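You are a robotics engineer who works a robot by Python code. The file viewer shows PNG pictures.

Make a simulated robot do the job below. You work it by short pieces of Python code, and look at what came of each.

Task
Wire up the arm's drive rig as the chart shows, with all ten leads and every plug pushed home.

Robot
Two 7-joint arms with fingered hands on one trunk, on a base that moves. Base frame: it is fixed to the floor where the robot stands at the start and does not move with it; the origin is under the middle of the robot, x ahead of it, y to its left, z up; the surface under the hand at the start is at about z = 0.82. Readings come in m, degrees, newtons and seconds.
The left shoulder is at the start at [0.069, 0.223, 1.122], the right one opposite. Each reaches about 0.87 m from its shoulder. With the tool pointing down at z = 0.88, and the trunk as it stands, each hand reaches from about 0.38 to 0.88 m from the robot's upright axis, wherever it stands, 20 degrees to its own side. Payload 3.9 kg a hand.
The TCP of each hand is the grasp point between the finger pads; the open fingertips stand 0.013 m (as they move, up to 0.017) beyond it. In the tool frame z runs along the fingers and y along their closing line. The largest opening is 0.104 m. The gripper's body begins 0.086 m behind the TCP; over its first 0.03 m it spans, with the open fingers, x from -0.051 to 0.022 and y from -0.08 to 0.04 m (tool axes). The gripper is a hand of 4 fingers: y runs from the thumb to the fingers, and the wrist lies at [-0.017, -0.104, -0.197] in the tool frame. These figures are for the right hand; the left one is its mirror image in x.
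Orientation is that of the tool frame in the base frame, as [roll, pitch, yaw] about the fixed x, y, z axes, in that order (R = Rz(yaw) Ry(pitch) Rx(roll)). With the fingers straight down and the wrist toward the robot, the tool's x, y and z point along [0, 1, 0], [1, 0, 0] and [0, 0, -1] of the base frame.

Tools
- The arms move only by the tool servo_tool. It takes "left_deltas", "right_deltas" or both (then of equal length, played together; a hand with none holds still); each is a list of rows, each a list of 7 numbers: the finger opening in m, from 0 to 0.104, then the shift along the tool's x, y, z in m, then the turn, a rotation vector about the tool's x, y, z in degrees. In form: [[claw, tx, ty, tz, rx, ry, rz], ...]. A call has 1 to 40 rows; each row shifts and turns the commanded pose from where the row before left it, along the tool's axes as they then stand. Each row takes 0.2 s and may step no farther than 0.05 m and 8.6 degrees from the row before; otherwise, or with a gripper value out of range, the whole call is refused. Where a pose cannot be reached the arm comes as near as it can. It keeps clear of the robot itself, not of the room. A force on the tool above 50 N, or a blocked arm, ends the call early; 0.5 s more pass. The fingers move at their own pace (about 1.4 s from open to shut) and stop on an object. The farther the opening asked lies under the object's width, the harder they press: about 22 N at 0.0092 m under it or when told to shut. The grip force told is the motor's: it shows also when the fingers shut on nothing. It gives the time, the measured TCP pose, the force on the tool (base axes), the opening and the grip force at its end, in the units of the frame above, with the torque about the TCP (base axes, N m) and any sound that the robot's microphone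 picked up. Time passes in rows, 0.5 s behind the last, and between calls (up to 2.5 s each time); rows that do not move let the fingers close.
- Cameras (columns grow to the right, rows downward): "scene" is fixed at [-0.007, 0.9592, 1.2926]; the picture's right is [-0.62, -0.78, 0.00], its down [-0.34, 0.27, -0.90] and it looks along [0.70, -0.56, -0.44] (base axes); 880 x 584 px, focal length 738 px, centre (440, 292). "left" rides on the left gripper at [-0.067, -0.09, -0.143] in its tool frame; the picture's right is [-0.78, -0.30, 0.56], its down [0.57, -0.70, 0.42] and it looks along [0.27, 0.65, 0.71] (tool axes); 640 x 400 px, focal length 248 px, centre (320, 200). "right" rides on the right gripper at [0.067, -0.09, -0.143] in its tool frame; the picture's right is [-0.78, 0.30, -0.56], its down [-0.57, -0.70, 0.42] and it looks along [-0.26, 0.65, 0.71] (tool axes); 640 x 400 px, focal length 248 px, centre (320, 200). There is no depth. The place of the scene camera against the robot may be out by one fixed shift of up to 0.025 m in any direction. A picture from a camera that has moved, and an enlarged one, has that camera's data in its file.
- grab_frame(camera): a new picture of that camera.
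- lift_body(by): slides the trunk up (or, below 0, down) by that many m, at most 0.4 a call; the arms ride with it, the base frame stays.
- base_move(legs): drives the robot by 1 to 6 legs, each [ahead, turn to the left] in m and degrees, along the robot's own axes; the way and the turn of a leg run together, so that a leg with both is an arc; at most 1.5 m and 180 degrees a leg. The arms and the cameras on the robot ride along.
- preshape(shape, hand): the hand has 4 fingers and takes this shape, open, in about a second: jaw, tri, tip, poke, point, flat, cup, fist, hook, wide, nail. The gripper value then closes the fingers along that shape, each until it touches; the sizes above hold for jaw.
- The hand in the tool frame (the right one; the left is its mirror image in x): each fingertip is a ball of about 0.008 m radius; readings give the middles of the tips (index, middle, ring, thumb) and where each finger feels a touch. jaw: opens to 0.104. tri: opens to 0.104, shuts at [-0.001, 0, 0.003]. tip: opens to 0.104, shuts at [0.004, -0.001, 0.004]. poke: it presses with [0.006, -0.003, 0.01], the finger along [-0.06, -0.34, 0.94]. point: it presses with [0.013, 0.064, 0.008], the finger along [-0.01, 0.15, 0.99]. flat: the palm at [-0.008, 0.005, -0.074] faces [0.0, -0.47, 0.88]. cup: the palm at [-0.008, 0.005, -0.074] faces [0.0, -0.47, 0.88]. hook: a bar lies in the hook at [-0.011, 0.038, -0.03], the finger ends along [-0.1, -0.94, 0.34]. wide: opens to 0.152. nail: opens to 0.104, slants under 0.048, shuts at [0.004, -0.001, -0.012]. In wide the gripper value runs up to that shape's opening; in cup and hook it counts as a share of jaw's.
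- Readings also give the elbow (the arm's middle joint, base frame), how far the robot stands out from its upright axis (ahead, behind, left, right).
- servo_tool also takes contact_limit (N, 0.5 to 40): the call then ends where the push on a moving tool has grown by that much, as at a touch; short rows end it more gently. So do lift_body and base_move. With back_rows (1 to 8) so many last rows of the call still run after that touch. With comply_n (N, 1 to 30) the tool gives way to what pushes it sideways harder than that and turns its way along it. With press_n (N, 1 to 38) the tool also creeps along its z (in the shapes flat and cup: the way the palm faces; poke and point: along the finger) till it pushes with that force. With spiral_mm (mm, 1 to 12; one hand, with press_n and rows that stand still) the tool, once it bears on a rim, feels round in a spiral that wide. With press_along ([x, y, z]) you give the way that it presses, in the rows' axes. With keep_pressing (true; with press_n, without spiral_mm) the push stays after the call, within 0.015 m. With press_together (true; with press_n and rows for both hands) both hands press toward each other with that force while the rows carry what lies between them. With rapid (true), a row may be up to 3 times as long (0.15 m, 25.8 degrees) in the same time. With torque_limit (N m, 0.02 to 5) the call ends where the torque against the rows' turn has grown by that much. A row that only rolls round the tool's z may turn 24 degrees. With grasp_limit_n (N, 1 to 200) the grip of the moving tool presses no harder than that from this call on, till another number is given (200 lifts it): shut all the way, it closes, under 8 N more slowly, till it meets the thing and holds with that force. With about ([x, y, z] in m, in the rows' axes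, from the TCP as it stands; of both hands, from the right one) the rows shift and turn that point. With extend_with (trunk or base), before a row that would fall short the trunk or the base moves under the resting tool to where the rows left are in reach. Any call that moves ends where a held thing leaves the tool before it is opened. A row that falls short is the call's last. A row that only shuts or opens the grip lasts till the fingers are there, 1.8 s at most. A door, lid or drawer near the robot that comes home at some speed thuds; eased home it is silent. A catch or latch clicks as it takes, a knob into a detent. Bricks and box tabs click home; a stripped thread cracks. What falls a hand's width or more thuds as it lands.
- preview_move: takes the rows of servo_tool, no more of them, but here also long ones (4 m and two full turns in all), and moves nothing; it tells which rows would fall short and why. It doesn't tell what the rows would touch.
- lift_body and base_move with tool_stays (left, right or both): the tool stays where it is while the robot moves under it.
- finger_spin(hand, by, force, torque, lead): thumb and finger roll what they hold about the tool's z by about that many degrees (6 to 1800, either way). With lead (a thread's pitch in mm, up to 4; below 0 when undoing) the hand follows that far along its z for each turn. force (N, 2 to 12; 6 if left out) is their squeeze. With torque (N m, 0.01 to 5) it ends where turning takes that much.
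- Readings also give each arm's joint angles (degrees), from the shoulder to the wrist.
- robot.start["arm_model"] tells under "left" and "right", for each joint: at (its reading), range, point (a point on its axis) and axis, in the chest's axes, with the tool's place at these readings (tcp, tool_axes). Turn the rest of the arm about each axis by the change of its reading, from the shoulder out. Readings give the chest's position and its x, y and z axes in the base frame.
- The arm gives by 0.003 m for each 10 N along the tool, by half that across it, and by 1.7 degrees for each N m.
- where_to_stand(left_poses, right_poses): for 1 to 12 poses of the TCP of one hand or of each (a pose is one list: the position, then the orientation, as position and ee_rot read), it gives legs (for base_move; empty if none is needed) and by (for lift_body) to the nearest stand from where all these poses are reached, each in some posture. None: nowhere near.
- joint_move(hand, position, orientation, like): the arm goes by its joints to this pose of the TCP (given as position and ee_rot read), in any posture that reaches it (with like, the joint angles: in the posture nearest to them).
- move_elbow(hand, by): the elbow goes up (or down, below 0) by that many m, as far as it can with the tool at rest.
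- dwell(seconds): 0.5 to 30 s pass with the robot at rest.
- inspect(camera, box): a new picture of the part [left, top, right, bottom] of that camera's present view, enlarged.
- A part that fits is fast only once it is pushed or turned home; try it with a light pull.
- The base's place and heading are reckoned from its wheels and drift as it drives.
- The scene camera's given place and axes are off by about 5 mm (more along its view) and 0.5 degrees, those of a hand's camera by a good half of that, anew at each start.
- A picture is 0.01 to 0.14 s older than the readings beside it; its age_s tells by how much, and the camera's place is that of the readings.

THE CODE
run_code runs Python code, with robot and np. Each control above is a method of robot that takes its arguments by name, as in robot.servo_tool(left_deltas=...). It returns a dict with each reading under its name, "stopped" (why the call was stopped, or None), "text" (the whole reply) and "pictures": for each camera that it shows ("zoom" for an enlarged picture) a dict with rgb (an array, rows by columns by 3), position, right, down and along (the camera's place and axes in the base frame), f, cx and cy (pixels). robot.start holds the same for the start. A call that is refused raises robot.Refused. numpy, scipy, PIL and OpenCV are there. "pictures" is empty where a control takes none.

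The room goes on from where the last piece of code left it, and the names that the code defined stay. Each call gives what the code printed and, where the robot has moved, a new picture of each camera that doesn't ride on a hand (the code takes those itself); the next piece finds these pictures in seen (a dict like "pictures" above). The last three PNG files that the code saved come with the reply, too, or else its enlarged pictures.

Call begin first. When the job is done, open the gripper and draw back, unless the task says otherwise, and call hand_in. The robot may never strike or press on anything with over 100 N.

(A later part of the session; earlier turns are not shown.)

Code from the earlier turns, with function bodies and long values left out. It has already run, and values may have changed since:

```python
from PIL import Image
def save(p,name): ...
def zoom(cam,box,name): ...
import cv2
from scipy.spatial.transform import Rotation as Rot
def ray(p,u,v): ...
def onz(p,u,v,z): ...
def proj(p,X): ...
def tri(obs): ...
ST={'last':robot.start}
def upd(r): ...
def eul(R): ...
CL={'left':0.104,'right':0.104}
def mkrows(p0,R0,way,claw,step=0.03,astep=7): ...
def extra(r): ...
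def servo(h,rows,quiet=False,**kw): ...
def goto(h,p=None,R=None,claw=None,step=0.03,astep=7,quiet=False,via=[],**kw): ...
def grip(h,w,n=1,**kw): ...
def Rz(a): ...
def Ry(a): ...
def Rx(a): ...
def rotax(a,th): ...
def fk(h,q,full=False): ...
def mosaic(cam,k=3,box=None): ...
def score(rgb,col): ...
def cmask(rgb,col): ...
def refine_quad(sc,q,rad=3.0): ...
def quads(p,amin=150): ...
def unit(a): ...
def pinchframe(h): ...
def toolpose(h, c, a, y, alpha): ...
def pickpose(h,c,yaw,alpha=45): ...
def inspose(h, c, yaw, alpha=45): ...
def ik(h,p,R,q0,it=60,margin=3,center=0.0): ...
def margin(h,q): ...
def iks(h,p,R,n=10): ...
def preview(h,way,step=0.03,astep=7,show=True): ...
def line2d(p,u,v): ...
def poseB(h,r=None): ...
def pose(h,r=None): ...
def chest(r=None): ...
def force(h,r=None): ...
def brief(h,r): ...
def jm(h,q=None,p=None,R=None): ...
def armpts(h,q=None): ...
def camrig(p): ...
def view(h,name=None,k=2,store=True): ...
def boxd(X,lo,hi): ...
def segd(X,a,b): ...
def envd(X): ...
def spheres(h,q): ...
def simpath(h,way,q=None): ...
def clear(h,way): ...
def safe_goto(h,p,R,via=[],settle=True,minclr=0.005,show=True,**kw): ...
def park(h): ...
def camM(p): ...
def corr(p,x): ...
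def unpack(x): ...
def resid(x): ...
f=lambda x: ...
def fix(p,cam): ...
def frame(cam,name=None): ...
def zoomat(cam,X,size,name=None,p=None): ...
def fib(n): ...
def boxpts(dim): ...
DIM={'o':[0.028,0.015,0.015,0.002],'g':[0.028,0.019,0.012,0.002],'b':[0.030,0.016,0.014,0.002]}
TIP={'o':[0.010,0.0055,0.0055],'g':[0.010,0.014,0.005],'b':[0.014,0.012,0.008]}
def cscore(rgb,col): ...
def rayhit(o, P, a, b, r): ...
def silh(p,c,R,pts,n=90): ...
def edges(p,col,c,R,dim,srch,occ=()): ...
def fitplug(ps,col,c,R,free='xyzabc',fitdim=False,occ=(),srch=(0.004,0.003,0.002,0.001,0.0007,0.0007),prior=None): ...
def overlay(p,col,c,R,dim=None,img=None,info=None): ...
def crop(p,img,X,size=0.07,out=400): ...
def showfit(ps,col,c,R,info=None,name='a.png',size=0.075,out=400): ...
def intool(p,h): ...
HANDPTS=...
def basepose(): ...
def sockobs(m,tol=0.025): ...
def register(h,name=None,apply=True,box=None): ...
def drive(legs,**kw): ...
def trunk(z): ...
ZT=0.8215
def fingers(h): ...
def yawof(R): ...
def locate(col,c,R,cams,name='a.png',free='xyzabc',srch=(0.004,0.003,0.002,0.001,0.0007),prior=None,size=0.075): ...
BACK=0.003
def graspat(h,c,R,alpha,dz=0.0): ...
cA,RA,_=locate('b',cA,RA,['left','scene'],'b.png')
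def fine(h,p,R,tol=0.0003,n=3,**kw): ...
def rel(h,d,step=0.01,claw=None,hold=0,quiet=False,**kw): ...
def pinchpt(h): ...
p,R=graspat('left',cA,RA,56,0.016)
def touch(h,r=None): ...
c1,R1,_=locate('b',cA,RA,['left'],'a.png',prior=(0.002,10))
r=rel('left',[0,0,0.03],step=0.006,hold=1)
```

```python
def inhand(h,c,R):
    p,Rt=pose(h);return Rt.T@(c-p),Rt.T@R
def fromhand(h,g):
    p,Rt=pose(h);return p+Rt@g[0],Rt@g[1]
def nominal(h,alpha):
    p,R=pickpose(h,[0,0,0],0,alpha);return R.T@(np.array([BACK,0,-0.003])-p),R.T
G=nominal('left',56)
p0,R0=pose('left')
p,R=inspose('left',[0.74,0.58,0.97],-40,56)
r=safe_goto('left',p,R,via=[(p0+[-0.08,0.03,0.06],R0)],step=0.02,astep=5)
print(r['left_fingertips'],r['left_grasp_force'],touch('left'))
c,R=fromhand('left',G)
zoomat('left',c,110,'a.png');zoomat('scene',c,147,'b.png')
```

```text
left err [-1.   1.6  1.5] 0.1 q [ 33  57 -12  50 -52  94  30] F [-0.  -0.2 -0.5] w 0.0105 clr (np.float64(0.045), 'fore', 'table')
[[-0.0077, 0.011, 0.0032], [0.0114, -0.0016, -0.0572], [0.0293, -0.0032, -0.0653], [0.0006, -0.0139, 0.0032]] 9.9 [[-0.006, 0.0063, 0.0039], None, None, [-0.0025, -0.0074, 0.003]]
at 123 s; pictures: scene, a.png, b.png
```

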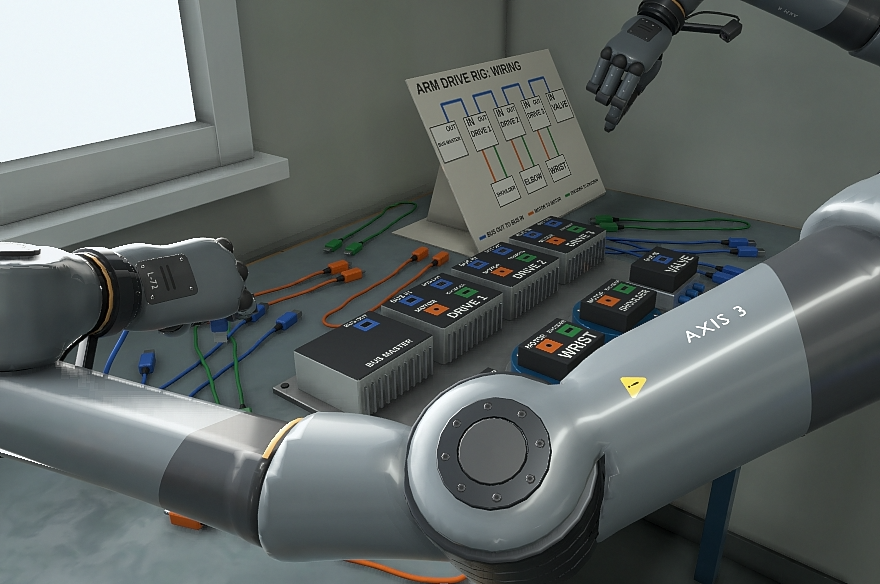

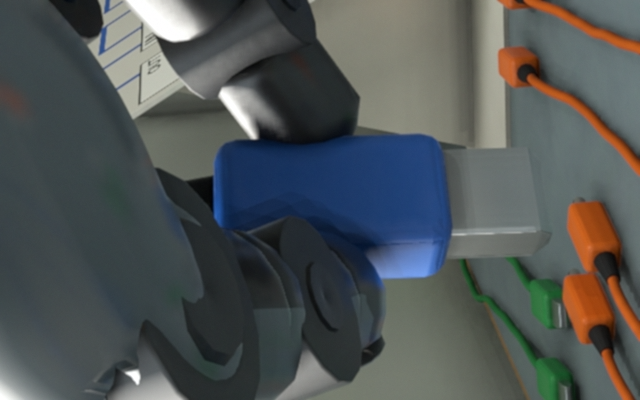

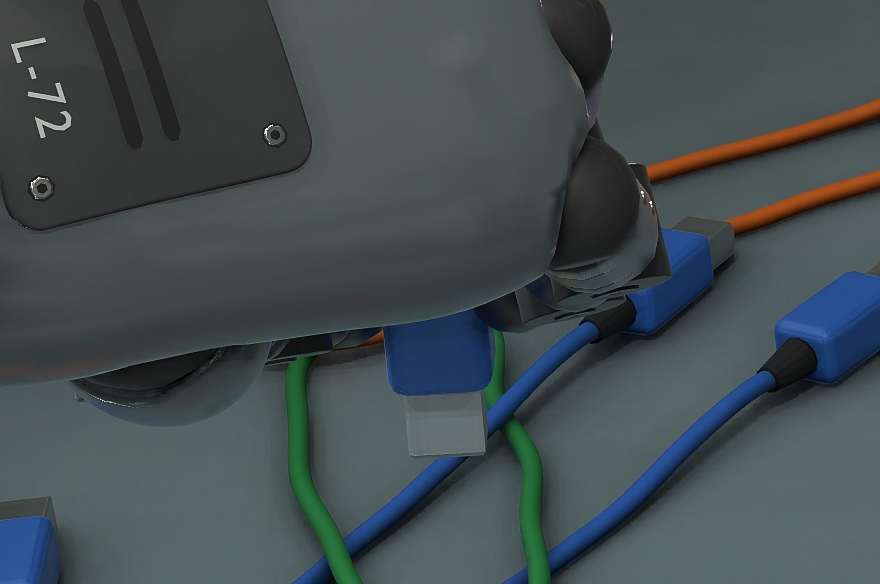

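```python
def fingers(h):
    p,R=pose(h);T=np.array(ST['last'][h+'_fingertips']);s=1 if h=='right' else -1
    w=lambda x:p+R@np.array(x)
    i,t=T[0],T[3]
    return [(w(i),w(i+[s*0.002,0.008,-0.02]),0.0082),(w(t),w(t+[0,-0.008,-0.021]),0.0088),(w(t+[0,-0.008,-0.021]),w(t+[0,-0.016,-0.05]),0.0125),(w(t+[0,-0.016,-0.05]),w([s*0.003,-0.03,-0.09]),0.0135)]
def rayhit(o,P,a,b,r):
    out=np.zeros(len(P),bool);D=P-o;dl=np.linalg.norm(D,axis=1);D=D/dl[:,None]
    for t in np.linspace(0,1,9):
        c=a+(b-a)*t-o;s=D@c;d=np.linalg.norm(c-D*s[:,None],axis=1);out|=(d<r)&(s-np.sqrt(np.clip(r*r-d*d,0,1))<dl+0.001)
    return out
print(armpts('left'))
c,R,info=locate('b',c,R,['left','scene'],'a.png',prior=(0.002,10),size=0.06)
print(R.round(3));g=inhand('left',c,R);print(g[0],G[0],Rot.from_matrix(G[1].T@g[1]).as_rotvec(degrees=True))
```

```text
[[0.1866 0.3919 1.1494]
 [0.2001 0.46   1.1525]
 [0.2384 0.5284 1.1155]
 [0.3543 0.6789 1.0393]
 [0.4529 0.7316 1.0221]
 [0.682  0.7737 1.0786]
 [0.6917 0.7225 1.0611]]
plug [0.7427 0.5797 0.9675] rpy [-86.9  87.   54.1] n 80 82 rms 0.109 sd [0.29 0.46 0.19 0.9  0.59 0.78]
[[ 0.031 -0.629 -0.777]
 [ 0.043 -0.776  0.63 ]
 [-0.999 -0.053  0.003]]
[-0.0051 -0.0023  0.0091] [-0.0051 -0.0013  0.0077] [-0.9306 -0.2814 -3.065 ]
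at 123 s; pictures: a.png
```

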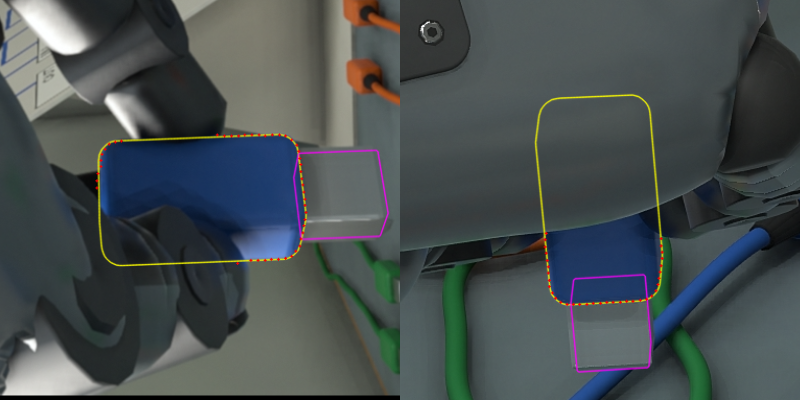

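```python
G=g;TIP['b']=[0.012,0.0117,0.008]
p,R=pickpose('right',[0.72,0.22,1.08],75,30)
safe_goto('right',p,R)
def look(cam,X,size,name): return zoomat(cam,np.array(X,float),size,name)
look('right',[0.85,0.62,0.85],260,'a.png');
```

```text
right err [ 0.4 -0.4  0.9] 0.36 q [ 48  54 -43 124  39 -60 124] F [ 0.3 -0.2  0.1] w 0.0191 clr (np.float64(0.12), 'elbow', 'wallR')
at 128 s; pictures: scene, a.png
```

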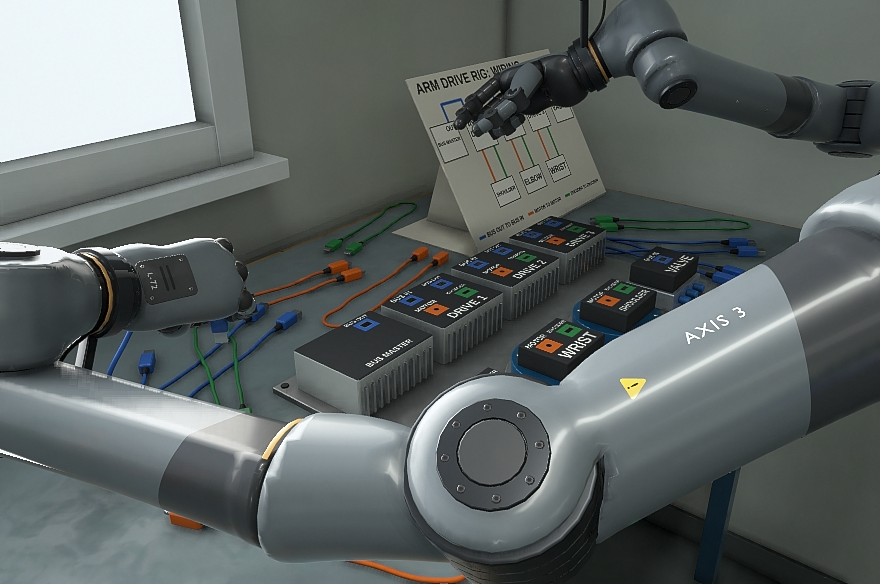

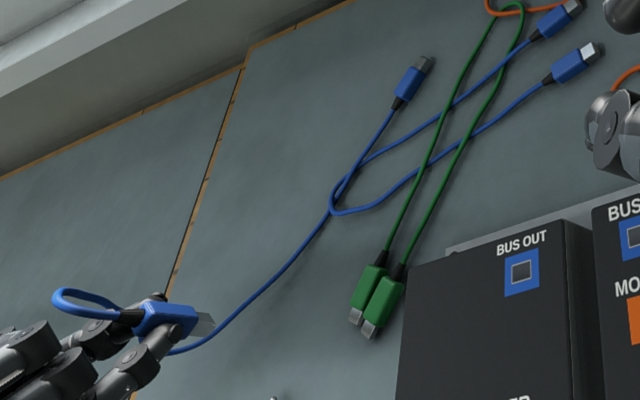

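```python
look('right',pose('left')[0]+[0,0.03,0],130,'a.png')
p,R=inspose('left',[0.60,0.62,1.15],-30,56)
r=safe_goto('left',p,R,step=0.015)
look('right',[0.8,0.62,0.9],330,'b.png');print(armpts('left')[3])
```

```text
left err [-0.8 -0.6 -1. ] 0.38 q [ -1  73  27  86 -41  89  58] F [-0.   0.  -0.5] w 0.0104 clr (np.float64(0.126), 'elbow', 'table')
[0.2232 0.7407 1.0752]
at 133 s; pictures: scene, a.png, b.png
```

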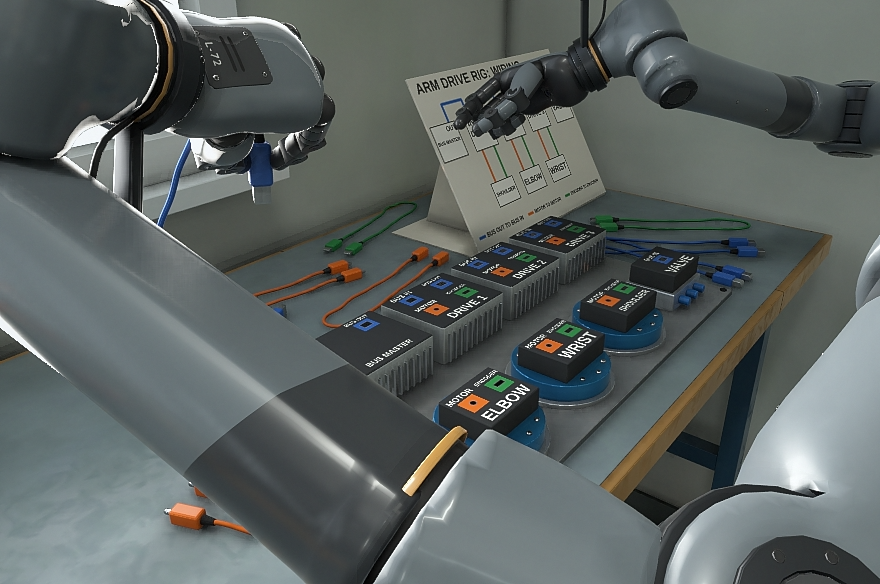

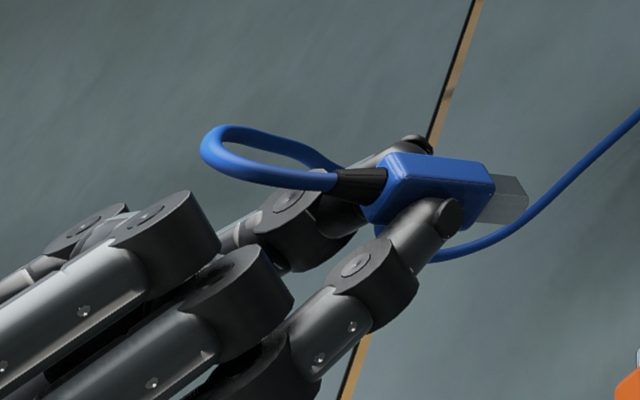

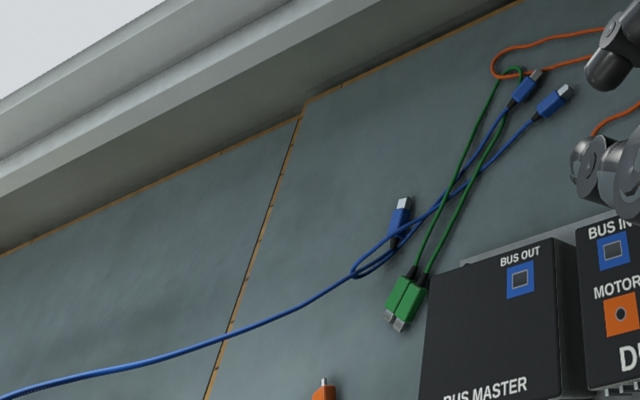

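```python
fr=frame('right');
z=look('right',[0.86,0.62,0.84],120,'a.png')
look('left',[0.88,0.6,0.84],200,'b.png');
```

```text
at 133 s; pictures: a.png, b.png
```

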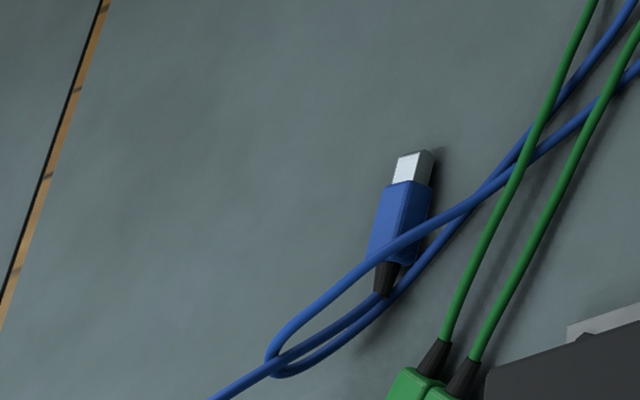

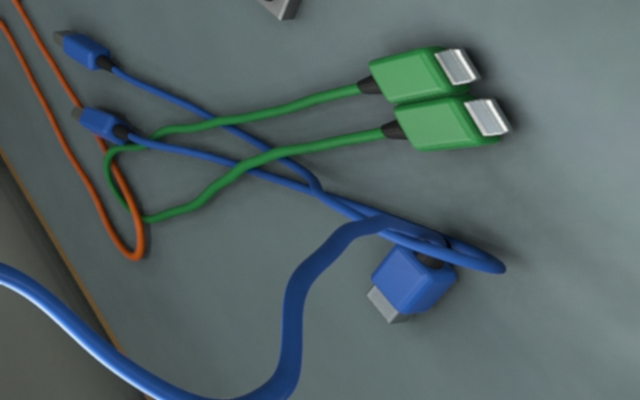

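```python
p,R=inspose('left',[0.47,0.66,1.08],-25,56)
r=safe_goto('left',p,R,step=0.01)
z=look('right',[0.83,0.62,0.84],200,'a.png')
```

```text
left err [ 1.6  0.9 -0.5] 0.33 q [-26  52  52 102 -47  97  56] F [-0.3  0.1 -0.4] w 0.0105 clr (np.float64(0.186), 'wrist', 'pole')
at 137 s; pictures: scene, a.png
```

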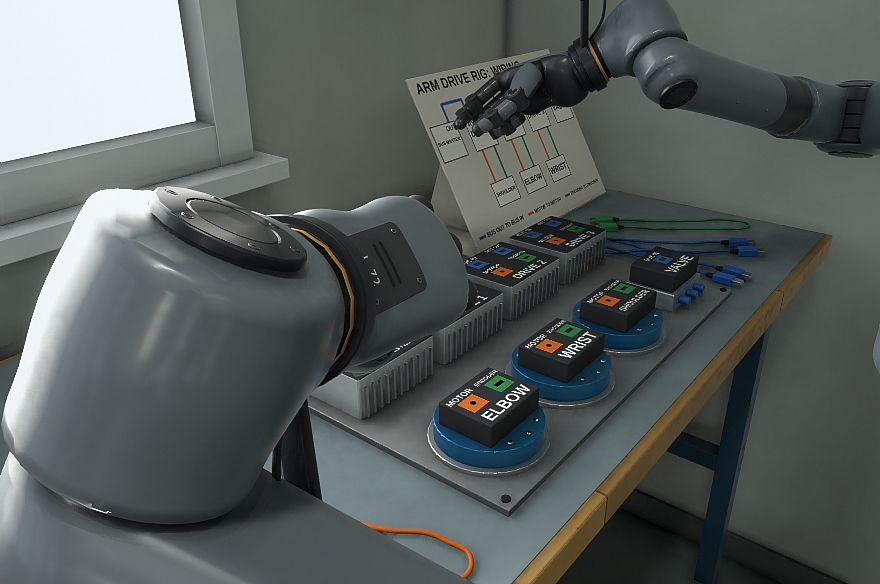

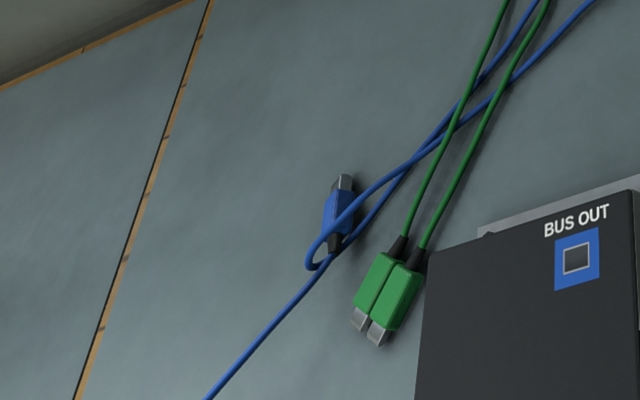

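```python
p,R=inspose('left',[0.42,0.68,1.11],-25,56)
r=safe_goto('left',p,R,step=0.008)
z=look('right',[0.83,0.62,0.84],260,'a.png')
```

```text
left err [-0.9 -1.3 -0.1] 0.35 q [-30  50  62 102 -44 103  59] F [ 0.3 -0.3 -0.2] w 0.0103 clr (np.float64(0.251), 'fore', 'table')
at 140 s; pictures: scene, a.png
```

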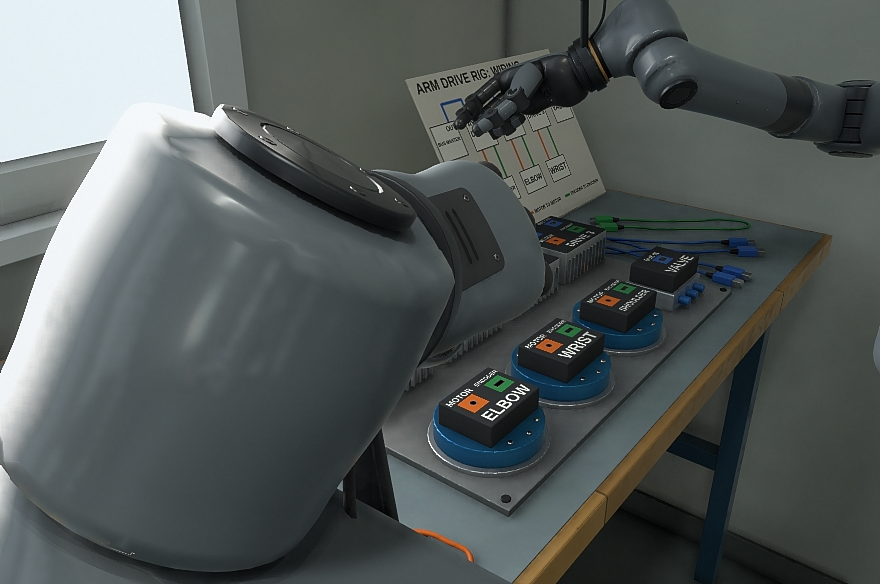

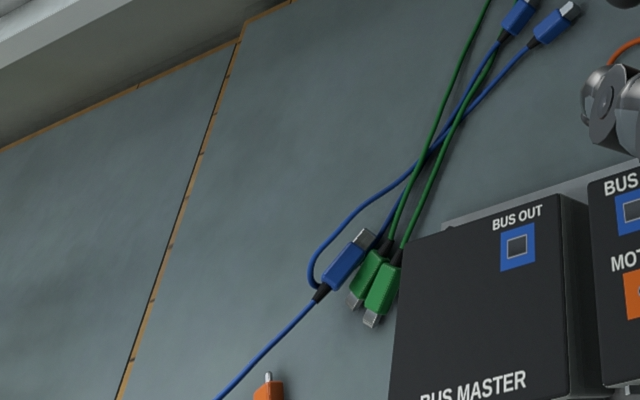

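```python
way=[inspose('left',[0.53,0.66,1.22],-25,56),inspose('left',[0.65,0.64,1.285],-25,56)]
p,R=inspose('left',[0.76,0.63,1.31],-25,56)
r=safe_goto('left',p,R,via=way,step=0.015)
z=look('right',[0.8,0.62,0.87],260,'a.png')
if r:
    r=safe_goto('left',p+[0,0,0.07],R,step=0.01)
    z=look('right',[0.8,0.62,0.87],260,'b.png')
```

```text
left err [0.2 0.5 0.8] 0.19 q [ 81  72 -37  31 -45  98  56] F [-0.5 -0.2  0. ] w 0.0103 clr (np.float64(0.172), 'wrist', 'pole')
NOT REACHED: left hand would fall short: row 3 (row 3: joint 3 at its end (1 is at the shoulder); short by 0.012 m and 0.0 degrees; the last pose is in reach with the trunk moved by 0.15 m; with extend_with the robot looks for a place from which the rows are in reach)
at 148 s; pictures: scene, a.png, b.png
```

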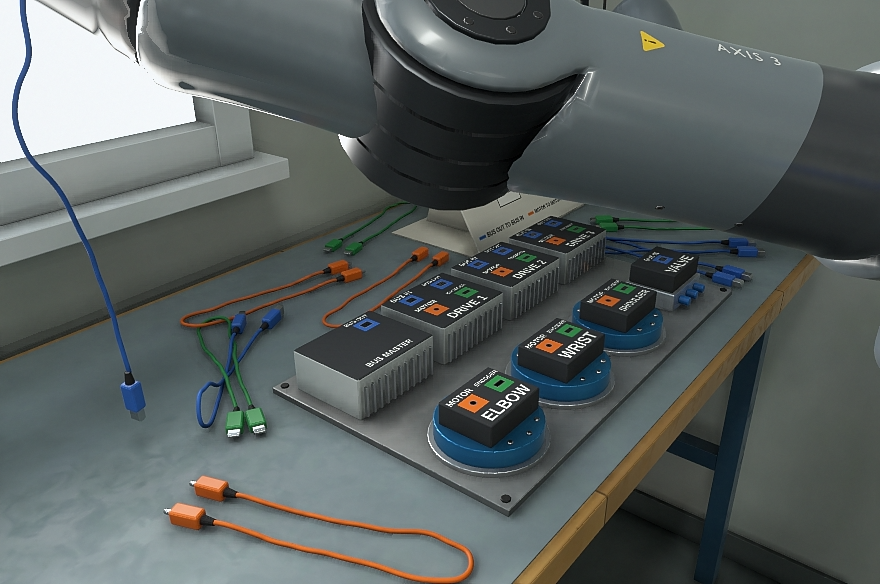

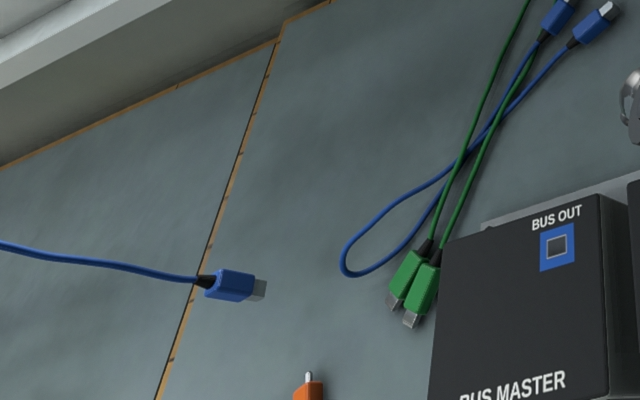

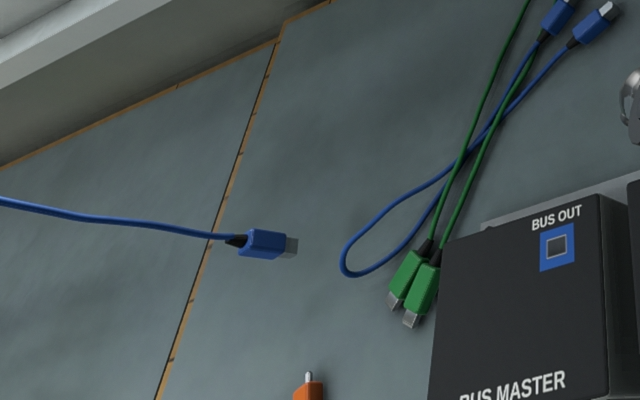

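```python
trunk(1.27)
p,R=inspose('right',[0.62,0.10,1.05],10,56)
safe_goto('right',p,R,claw=0.05)
p,R=inspose('left',[0.70,0.28,1.46],-25,56)
r=safe_goto('left',p,R,step=0.015)
for i in range(3):
    upd(robot.dwell(seconds=2))
    z=look('scene',[0.69,0.31,1.02],220,'abc'[i]+'.png')
```

```text
chest [0.1112 0.2403 1.2643] None
right err [-0.4 -1.2 -0.5] 0.16 q [ 14  82 -42 126 -29   3  37] F [-0.2 -0.2  0.1] w 0.0492 clr (np.float64(0.102), 'elbow', 'wallR')
left err [ 1.1 -1.2  1.6] 0.23 q [ 85  67 -42  84 -56  57 100] F [-0.3  0.5 -0.1] w 0.0103 clr (np.float64(0.243), 'fore', 'pole')
at 171 s; pictures: scene, a.png, b.png, c.png
```

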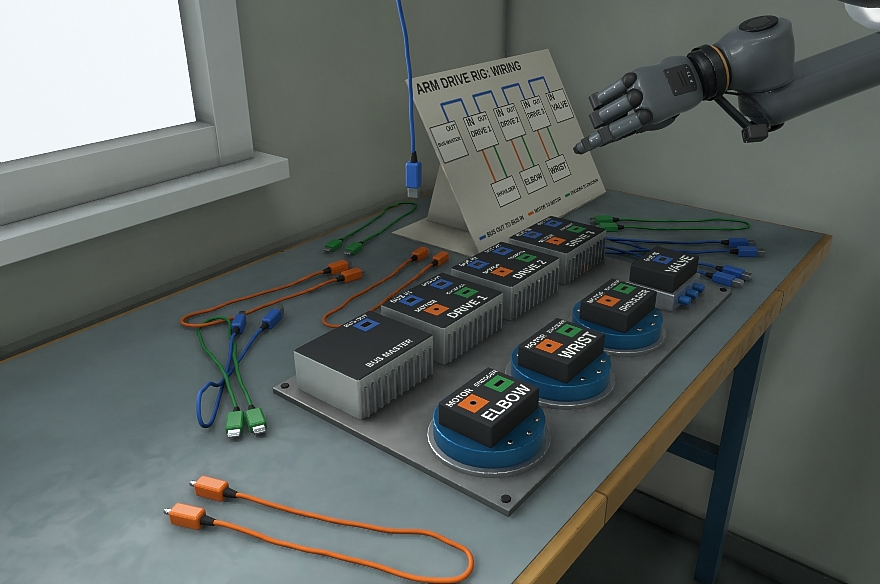

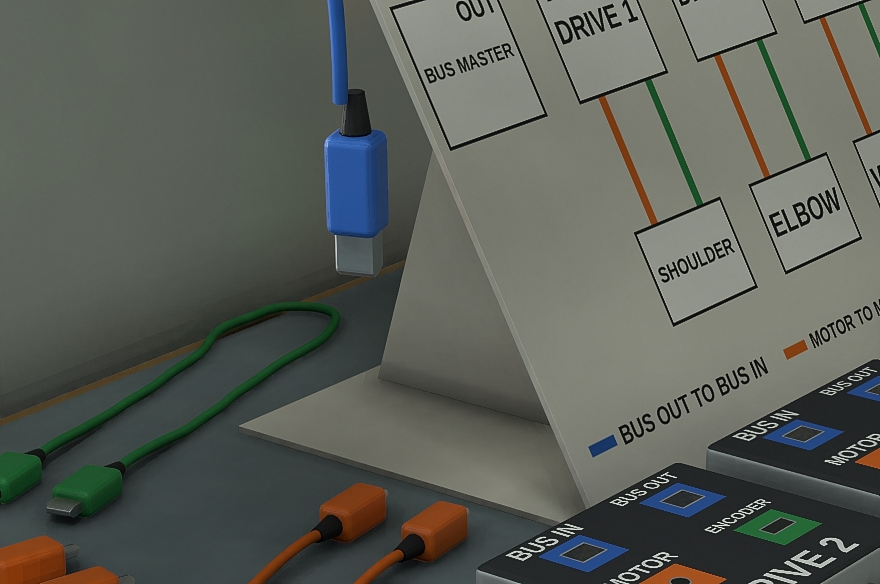

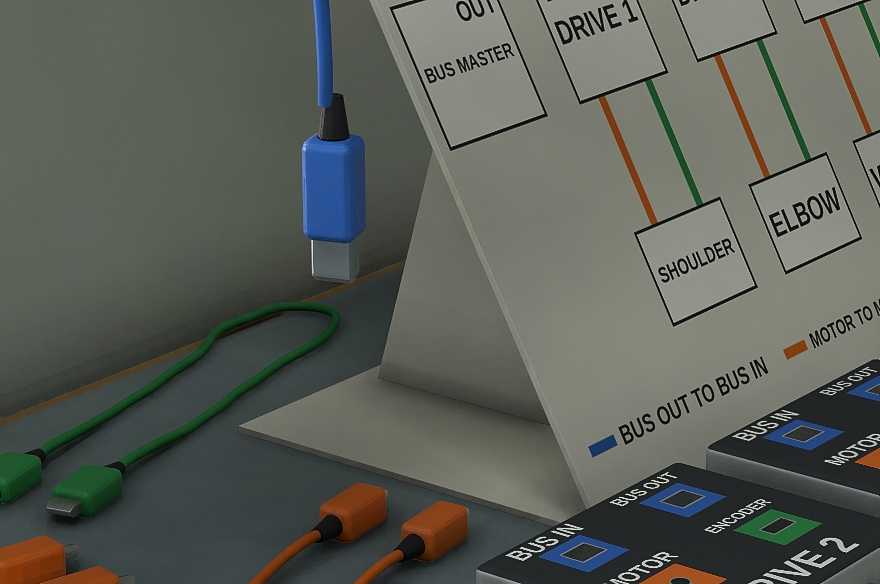

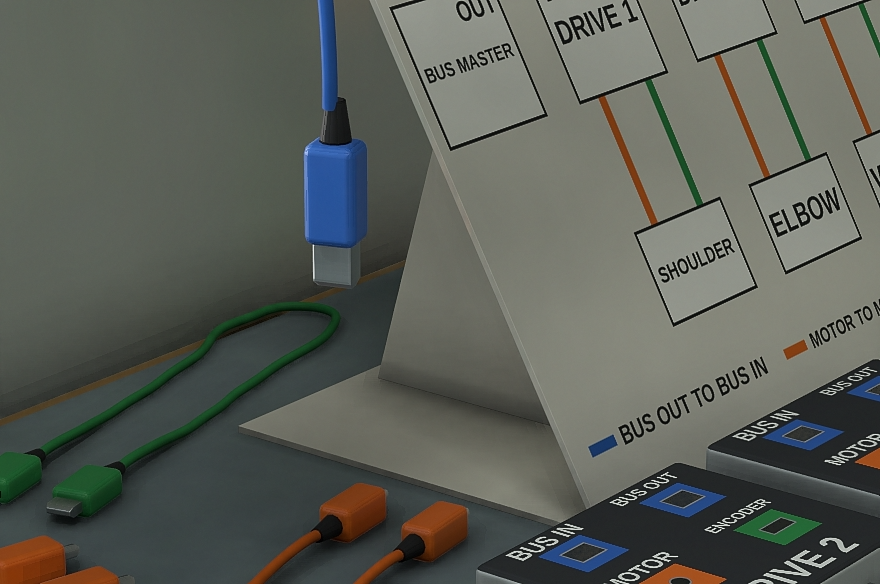

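```python
c_,C_=chest();_,_,pts,axs=fk('right',ST['last']['right_joint angles'],True);print(pts@C_.T+c_,axs[5]@C_.T)
upd(robot.dwell(seconds=6))
def blobs(p,col,amin=60):
    mk=cmask(p['rgb'],col).astype(np.uint8);return mk
def vplug(yaw):
    # plug hanging tip down; yaw is the direction of its wide face's normal
    a=np.array([0,0,-1.]);n=Rz(yaw)@[1,0,0];return np.array([a,np.cross(n,a),n]).T
def findbody(p,col,X,rad=0.05):
    # centre of the thick part of the colour near X
    mk=cmask(p['rgb'],col).astype(np.uint8);ppm=p['f']/((X-p['position'])@p['along'])
    dt=cv2.distanceTransform(mk,cv2.DIST_L2,3);core=(dt>0.0038*ppm).astype(np.uint8)
    n,lab,st,cen=cv2.connectedComponentsWithStats(core);u=proj(p,X)
    cand=[i for i in range(1,n) if st[i,4]>(0.004*ppm)**2 and np.linalg.norm(cen[i]-u)<rad*ppm]
    if not cand: return None
    return cen[min(cand,key=lambda i:np.linalg.norm(cen[i]-u))]+0.5
def hang(col,X,cams,name='a.png',yaws=(-60,-30,0,30,60,90)):
    ps=[zoomat(k,X,200 if k=='scene' else 200) for k in cams]
    U=[findbody(p,col,X,0.07) for p in ps];print(U)
    c,e=tri([(p,*u) for p,u in zip(ps,U)]);print('tri',c,e)
    occ=fingers('left')+fingers('right');out=[]
    for y in yaws:
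        c1,R1,info=fitplug(ps,col,c,vplug(y),'xyzabc',False,occ,(0.003,0.002,0.001,0.0007),(0.01,10));out.append((info['n']/max(1,info.get('of',1))-info['rms'],c1,R1,info))
        n=R1[:,2];print(y,round(np.degrees(np.arctan2(n[1],n[0]))),info['n'],info.get('of'),info['rms'])
    _,c1,R1,info=max(out,key=lambda o:o[0]);showfit(ps,col,c1,R1,info,name);print(c1,R1[:,0])
    return c1,R1
cH,RH=hang('b',np.array([0.69,0.31,1.02]),['scene','right'])
c,R=fromhand('left',G);c,R,info=locate('b',c,R,['left'],'b.png',prior=(0.002,10),size=0.06);g=inhand('left',c,R);print(g[0],G[0],Rot.from_matrix(G[1].T@g[1]).as_rotvec(degrees=True))
```

```text
[[ 0.1748  0.085   1.2664]
 [ 0.1774  0.0156  1.267 ]
 [ 0.1832 -0.0703  1.256 ]
 [ 0.2229 -0.267   1.2164]
 [ 0.3118 -0.2142  1.1708]
 [ 0.474  -0.038   1.1566]
 [ 0.5079  0.0017  1.1391]] [0.1477 0.2899 0.9456]
[array([327.6629, 188.4658]), array([358.5544, 272.3964])]
tri [0.7297 0.3073 1.0394] [4.244408754381656e-05, 4.2444087543889166e-05]
-60 -70 105 148 0.09
-30 -28 108 147 0.11
0 -28 108 146 0.117
30 -27 107 146 0.11
60 74 85 137 0.114
90 109 110 125 0.096
[0.7315 0.3053 1.0396] [ 0.0058 -0.0035 -1.    ]
plug [0.7054 0.2749 1.456 ] rpy [-17.8  85.2 139.8] n 42 47 rms 0.046 sd [1.23 1.52 0.31 1.02 1.04 2.93]
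[-0.0063 -0.0001  0.0113] [-0.0051 -0.0023  0.0091] [-1.8006 -4.2456  1.6278]
at 177 s; pictures: scene, a.png, b.png
```

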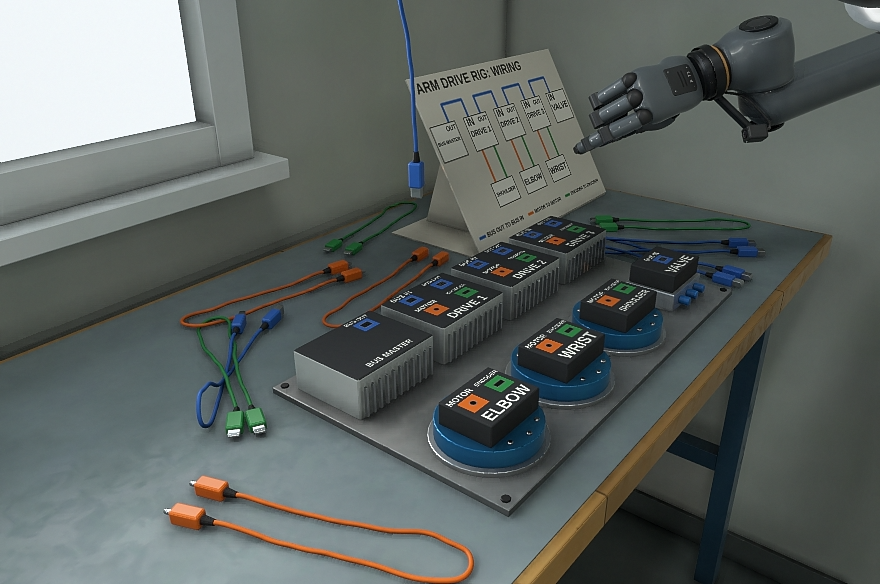

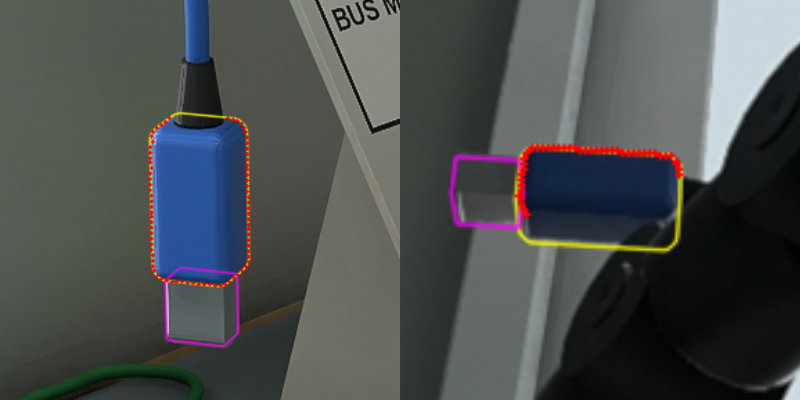

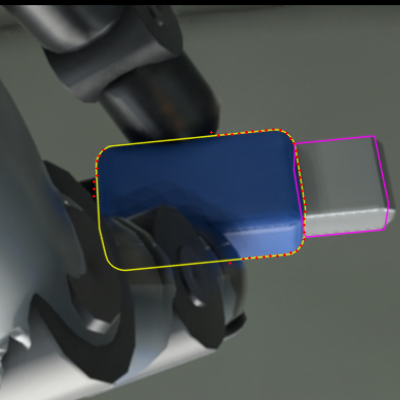

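```python
def spheres(h,q):
    c,C=chest();p,R,pts,axs=fk(h,q,True);p=C@p+c;R=C@R;pts=pts@C.T+c;a6=C@axs[5]*(-1 if h=='right' else 1)
    s=np.array([1 if h=='right' else -1,1,1])
    out=[(n,p+R@(np.array(x)*s),r) for n,x,r in HANDPTS]
    out+=[('elbow',pts[3],0.08),('upper',(pts[3]+pts[1])/2,0.07),('wrist',pts[5],0.055)]+[('fore',pts[4]+(pts[5]-pts[4])*t+a6*0.065*t,0.045) for t in (0,0.33,0.66,1.0)]
    return out
_,_,_,ax=fk('left',[33,57,-12,50,-52,94,30],True);print(ax[5])
p,R=inspose('left',[0.65,0.30,1.46],-80,56)
r=safe_goto('left',p,R,step=0.01,astep=3)
p,R=inspose('right',np.array([0.688,0.29,1.035])-Rz(55)@[0.08,0,0],55,56)
safe_goto('right',p,R,claw=0.05)
upd(robot.dwell(seconds=2))
cH,RH=hang('b',np.array([0.688,0.29,1.035]),['scene','right'],yaws=(0,30,60,90,120,150))
```

```text
[-0.097   0.299  -0.9493]
left err [-2.1  1.1 -0.9] 0.35 q [ 89  47 -39  49 -30 107  61] F [-0.   0.2 -0.1] w 0.0103 clr (np.float64(0.305), 'elbow', 'pole')
right err [ 1.  -0.6  1. ] 0.19 q [ 46  56 -61  91 -34  52  30] F [ 0.5 -0.1  0.2] w 0.0492 clr (np.float64(0.112), 'elbow', 'wallR')
[array([425.6346, 285.138 ]), array([317.0109, 189.7226])]
tri [0.6875 0.295  1.0355] [0.0023073076783969287, 0.002307307678396816]
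0 9 90 108 0.105
30 7 74 82 0.1
60 66 85 97 0.092
90 112 93 110 0.079
120 112 93 111 0.079
150 144 84 96 0.096
[0.6955 0.2857 1.0351] [-0.0199  0.0326 -0.9993]
at 187 s; pictures: scene, a.png
```

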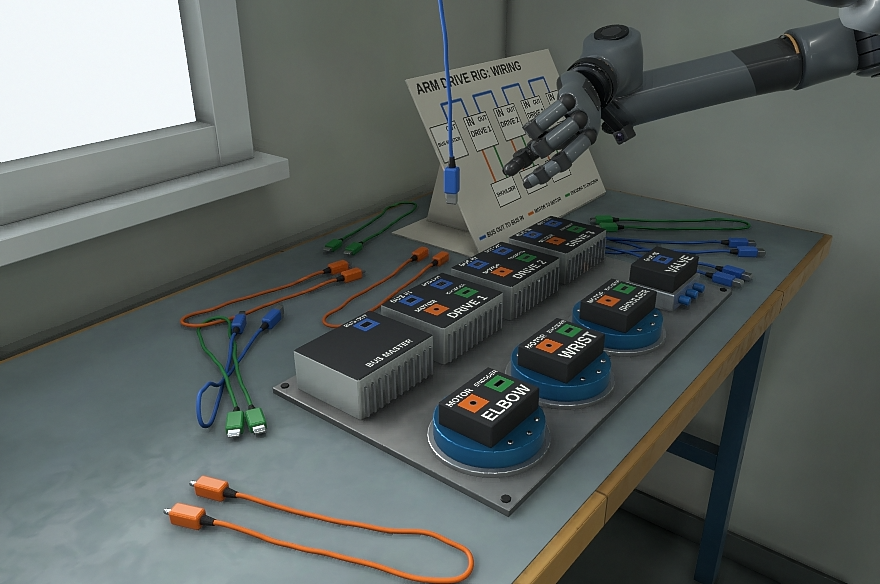

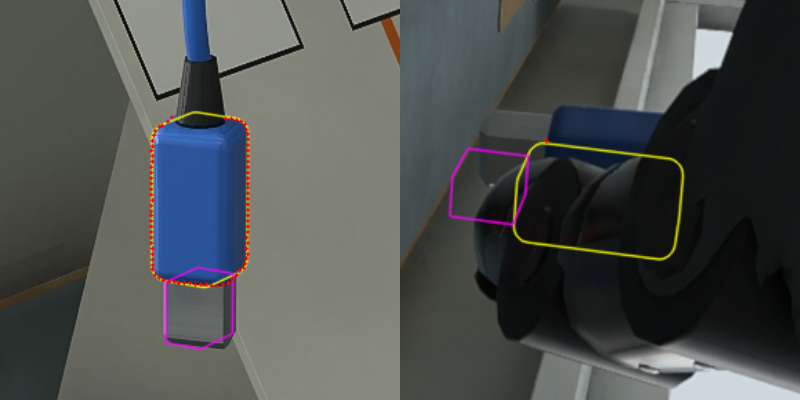

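```python
rel('right',[0,0,0.045],quiet=True)
ims=[]
for i in range(4):
    upd(robot.dwell(seconds=0.7))
    X=np.array([0.690,0.292,1.033])
    ps=[zoomat('scene',X,147),zoomat('right',X,110)]
    ims.append(np.vstack([crop(p,p['rgb'],X,0.08,300) for p in ps]))
Image.fromarray(np.hstack(ims)).save('a.png')
look('right',pose('left')[0],200,'b.png');look('left',pose('left')[0],200,'c.png');
```

```text
at 191 s; pictures: scene, a.png, b.png, c.png
```

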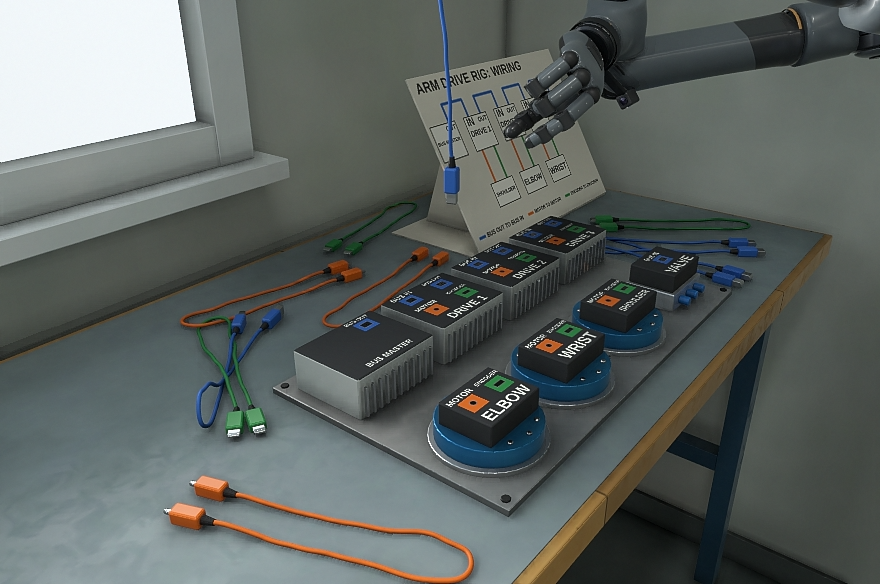

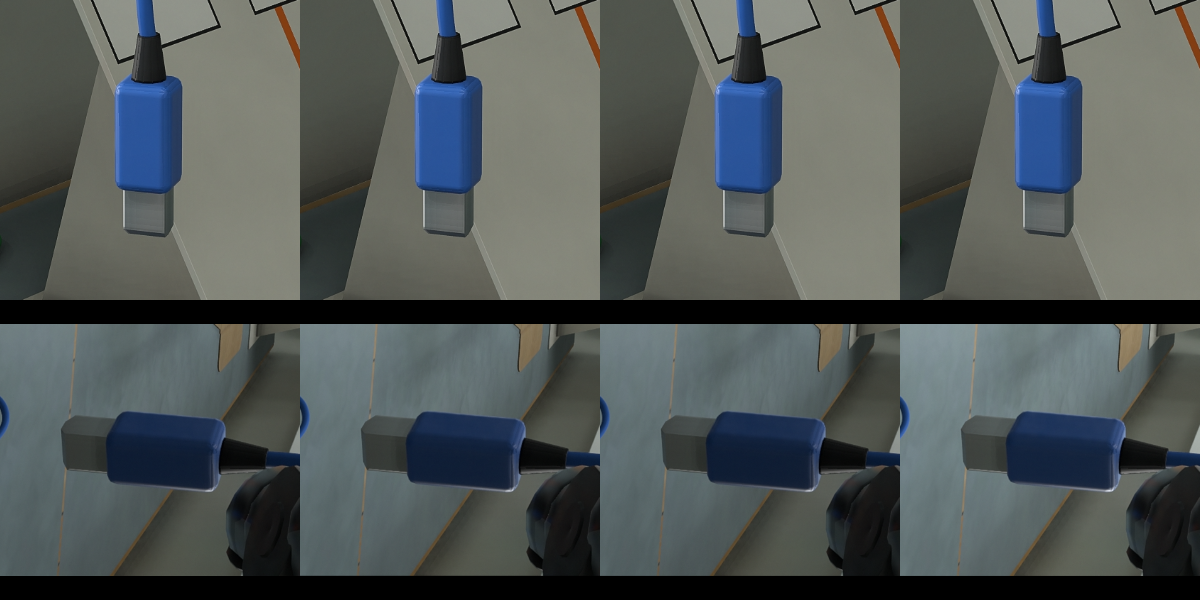

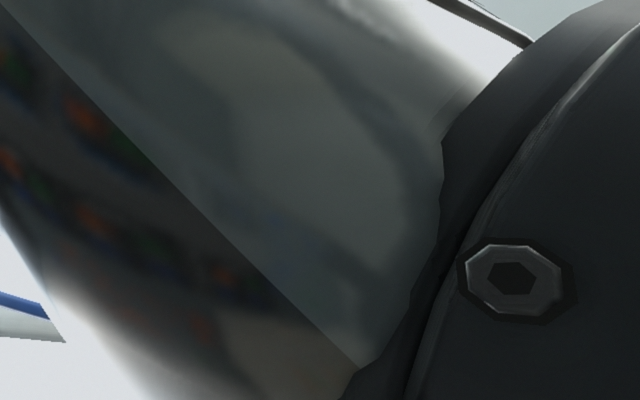

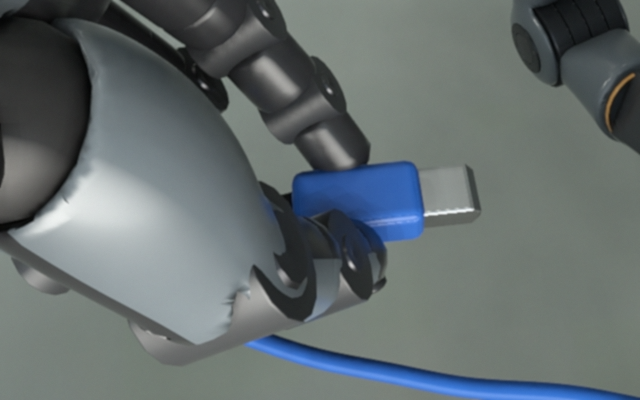

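```python
def nyaw(R): return float(np.degrees(np.arctan2(R[1,2],R[0,2])))
p,R=inspose('right',np.array([0.57,0.20,1.085]),80,56)
safe_goto('right',p,R)
rel('left',[-0.11,0.03,0],step=0.008)
X=np.array([0.580,0.322,1.033])
p,R=inspose('right',X-Rz(108)@[0.06,0,0]+[0,0,0.04],108,56)
safe_goto('right',p,R)
upd(robot.dwell(seconds=2))
cH,RH=hang('b',X,['scene','right'],yaws=(20,80,110,140))
```

```text
right err [-0.1 -0.6 -0.4] 0.2 q [ 52  59 -61  91 -32  78  26] F [ 0.  -0.4  0. ] w 0.0492 clr (np.float64(0.175), 'elbow', 'wallR')
left p [0.5391 0.3323 1.4656] F [ 0.5 -0.2 -0.9] w 0.0115 g 10.0 stop None {'left_touch': [[-0.0068, 0.0062, 0.0045], None, None, [-0.0026, -0.0093, 0.0027]]}
right err [-2.  -2.1 -1.3] 0.24 q [ 70  29 -72  52 -34 108  12] F [0.1 0.1 0.5] w 0.0492 clr (np.float64(0.158), 'fore', 'chart')
[array([442.6297, 279.5967]), array([331.8806, 196.0011])]
tri [0.5786 0.3223 1.0361] [0.00023728912071071907, 0.000237289120710681]
20 12 87 108 0.128
80 60 84 131 0.129
110 97 92 121 0.135
140 127 90 149 0.15
[0.5798 0.3232 1.0377] [ 0.088  -0.1135 -0.9896]
at 200 s; pictures: scene, a.png
```

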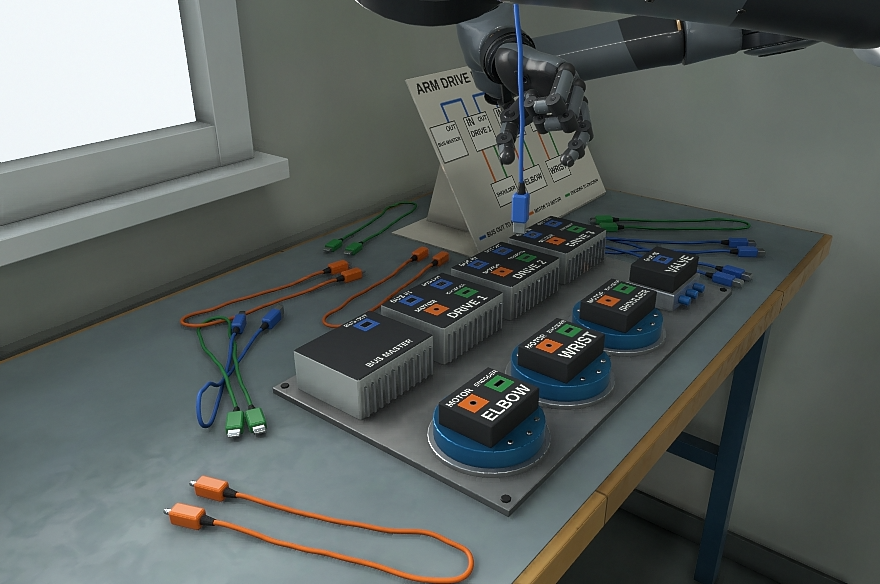

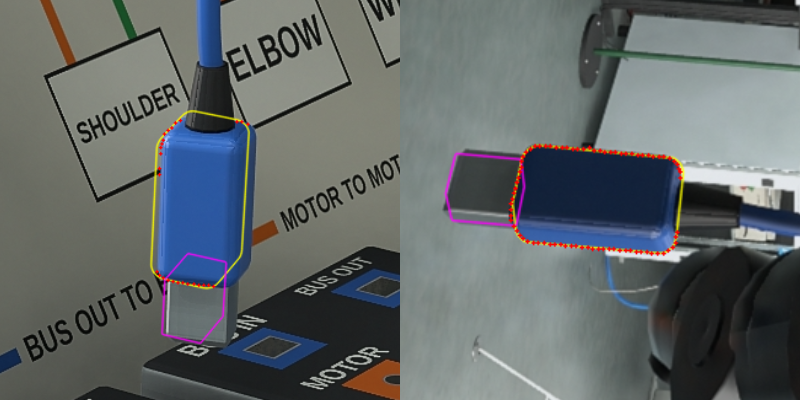

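```python
upd(robot.dwell(seconds=3))
cH,RH,_=locate('b',[0.579,0.322,1.036],vplug(110),['scene','right'],'a.png',prior=(0.003,5));print(nyaw(RH),RH[:,0])
yw=108
p,R=inspose('right',cH+[0,0,BACK],yw,56)
r=safe_goto('right',p,R,via=[(p-Rz(yw)@[0.04,0,0],R)],step=0.01,claw=0.04);print(fine('right',p,R))
print(pinchpt('right'))
cH,RH,_=locate('b',cH,RH,['scene','right'],'b.png',prior=(0.003,5),size=0.1);print(nyaw(RH),RH[:,0])
```

```text
plug [0.579  0.3233 1.0376] rpy [ 25.7  87.8 120.9] n 92 102 rms 0.135 sd [0.29 0.44 0.17 1.42 0.96 1.36]
95.19122531561428 [-0.0195  0.0326 -0.9993]
right err [ 0.6  0.6 -0.5] 0.17 q [ 69  22 -73  50 -36 102  12] F [-0.5 -0.5 -0.5] w 0.0404 clr (np.float64(0.144), 'fore', 'drives')
(array([-1.1,  1.1, -0.3]), 0.27)
(array([0.5501, 0.3172, 1.0424]), array([0.6053, 0.3316, 1.0374]))
plug [0.5792 0.3218 1.037 ] rpy [ 33.6  89.8 143.5] n 160 162 rms 0.099 sd [0.22 0.3  0.12 0.73 0.49 0.47]
109.9462919890818 [-0.0027  0.002  -1.    ]
at 208 s; pictures: scene, a.png, b.png
```

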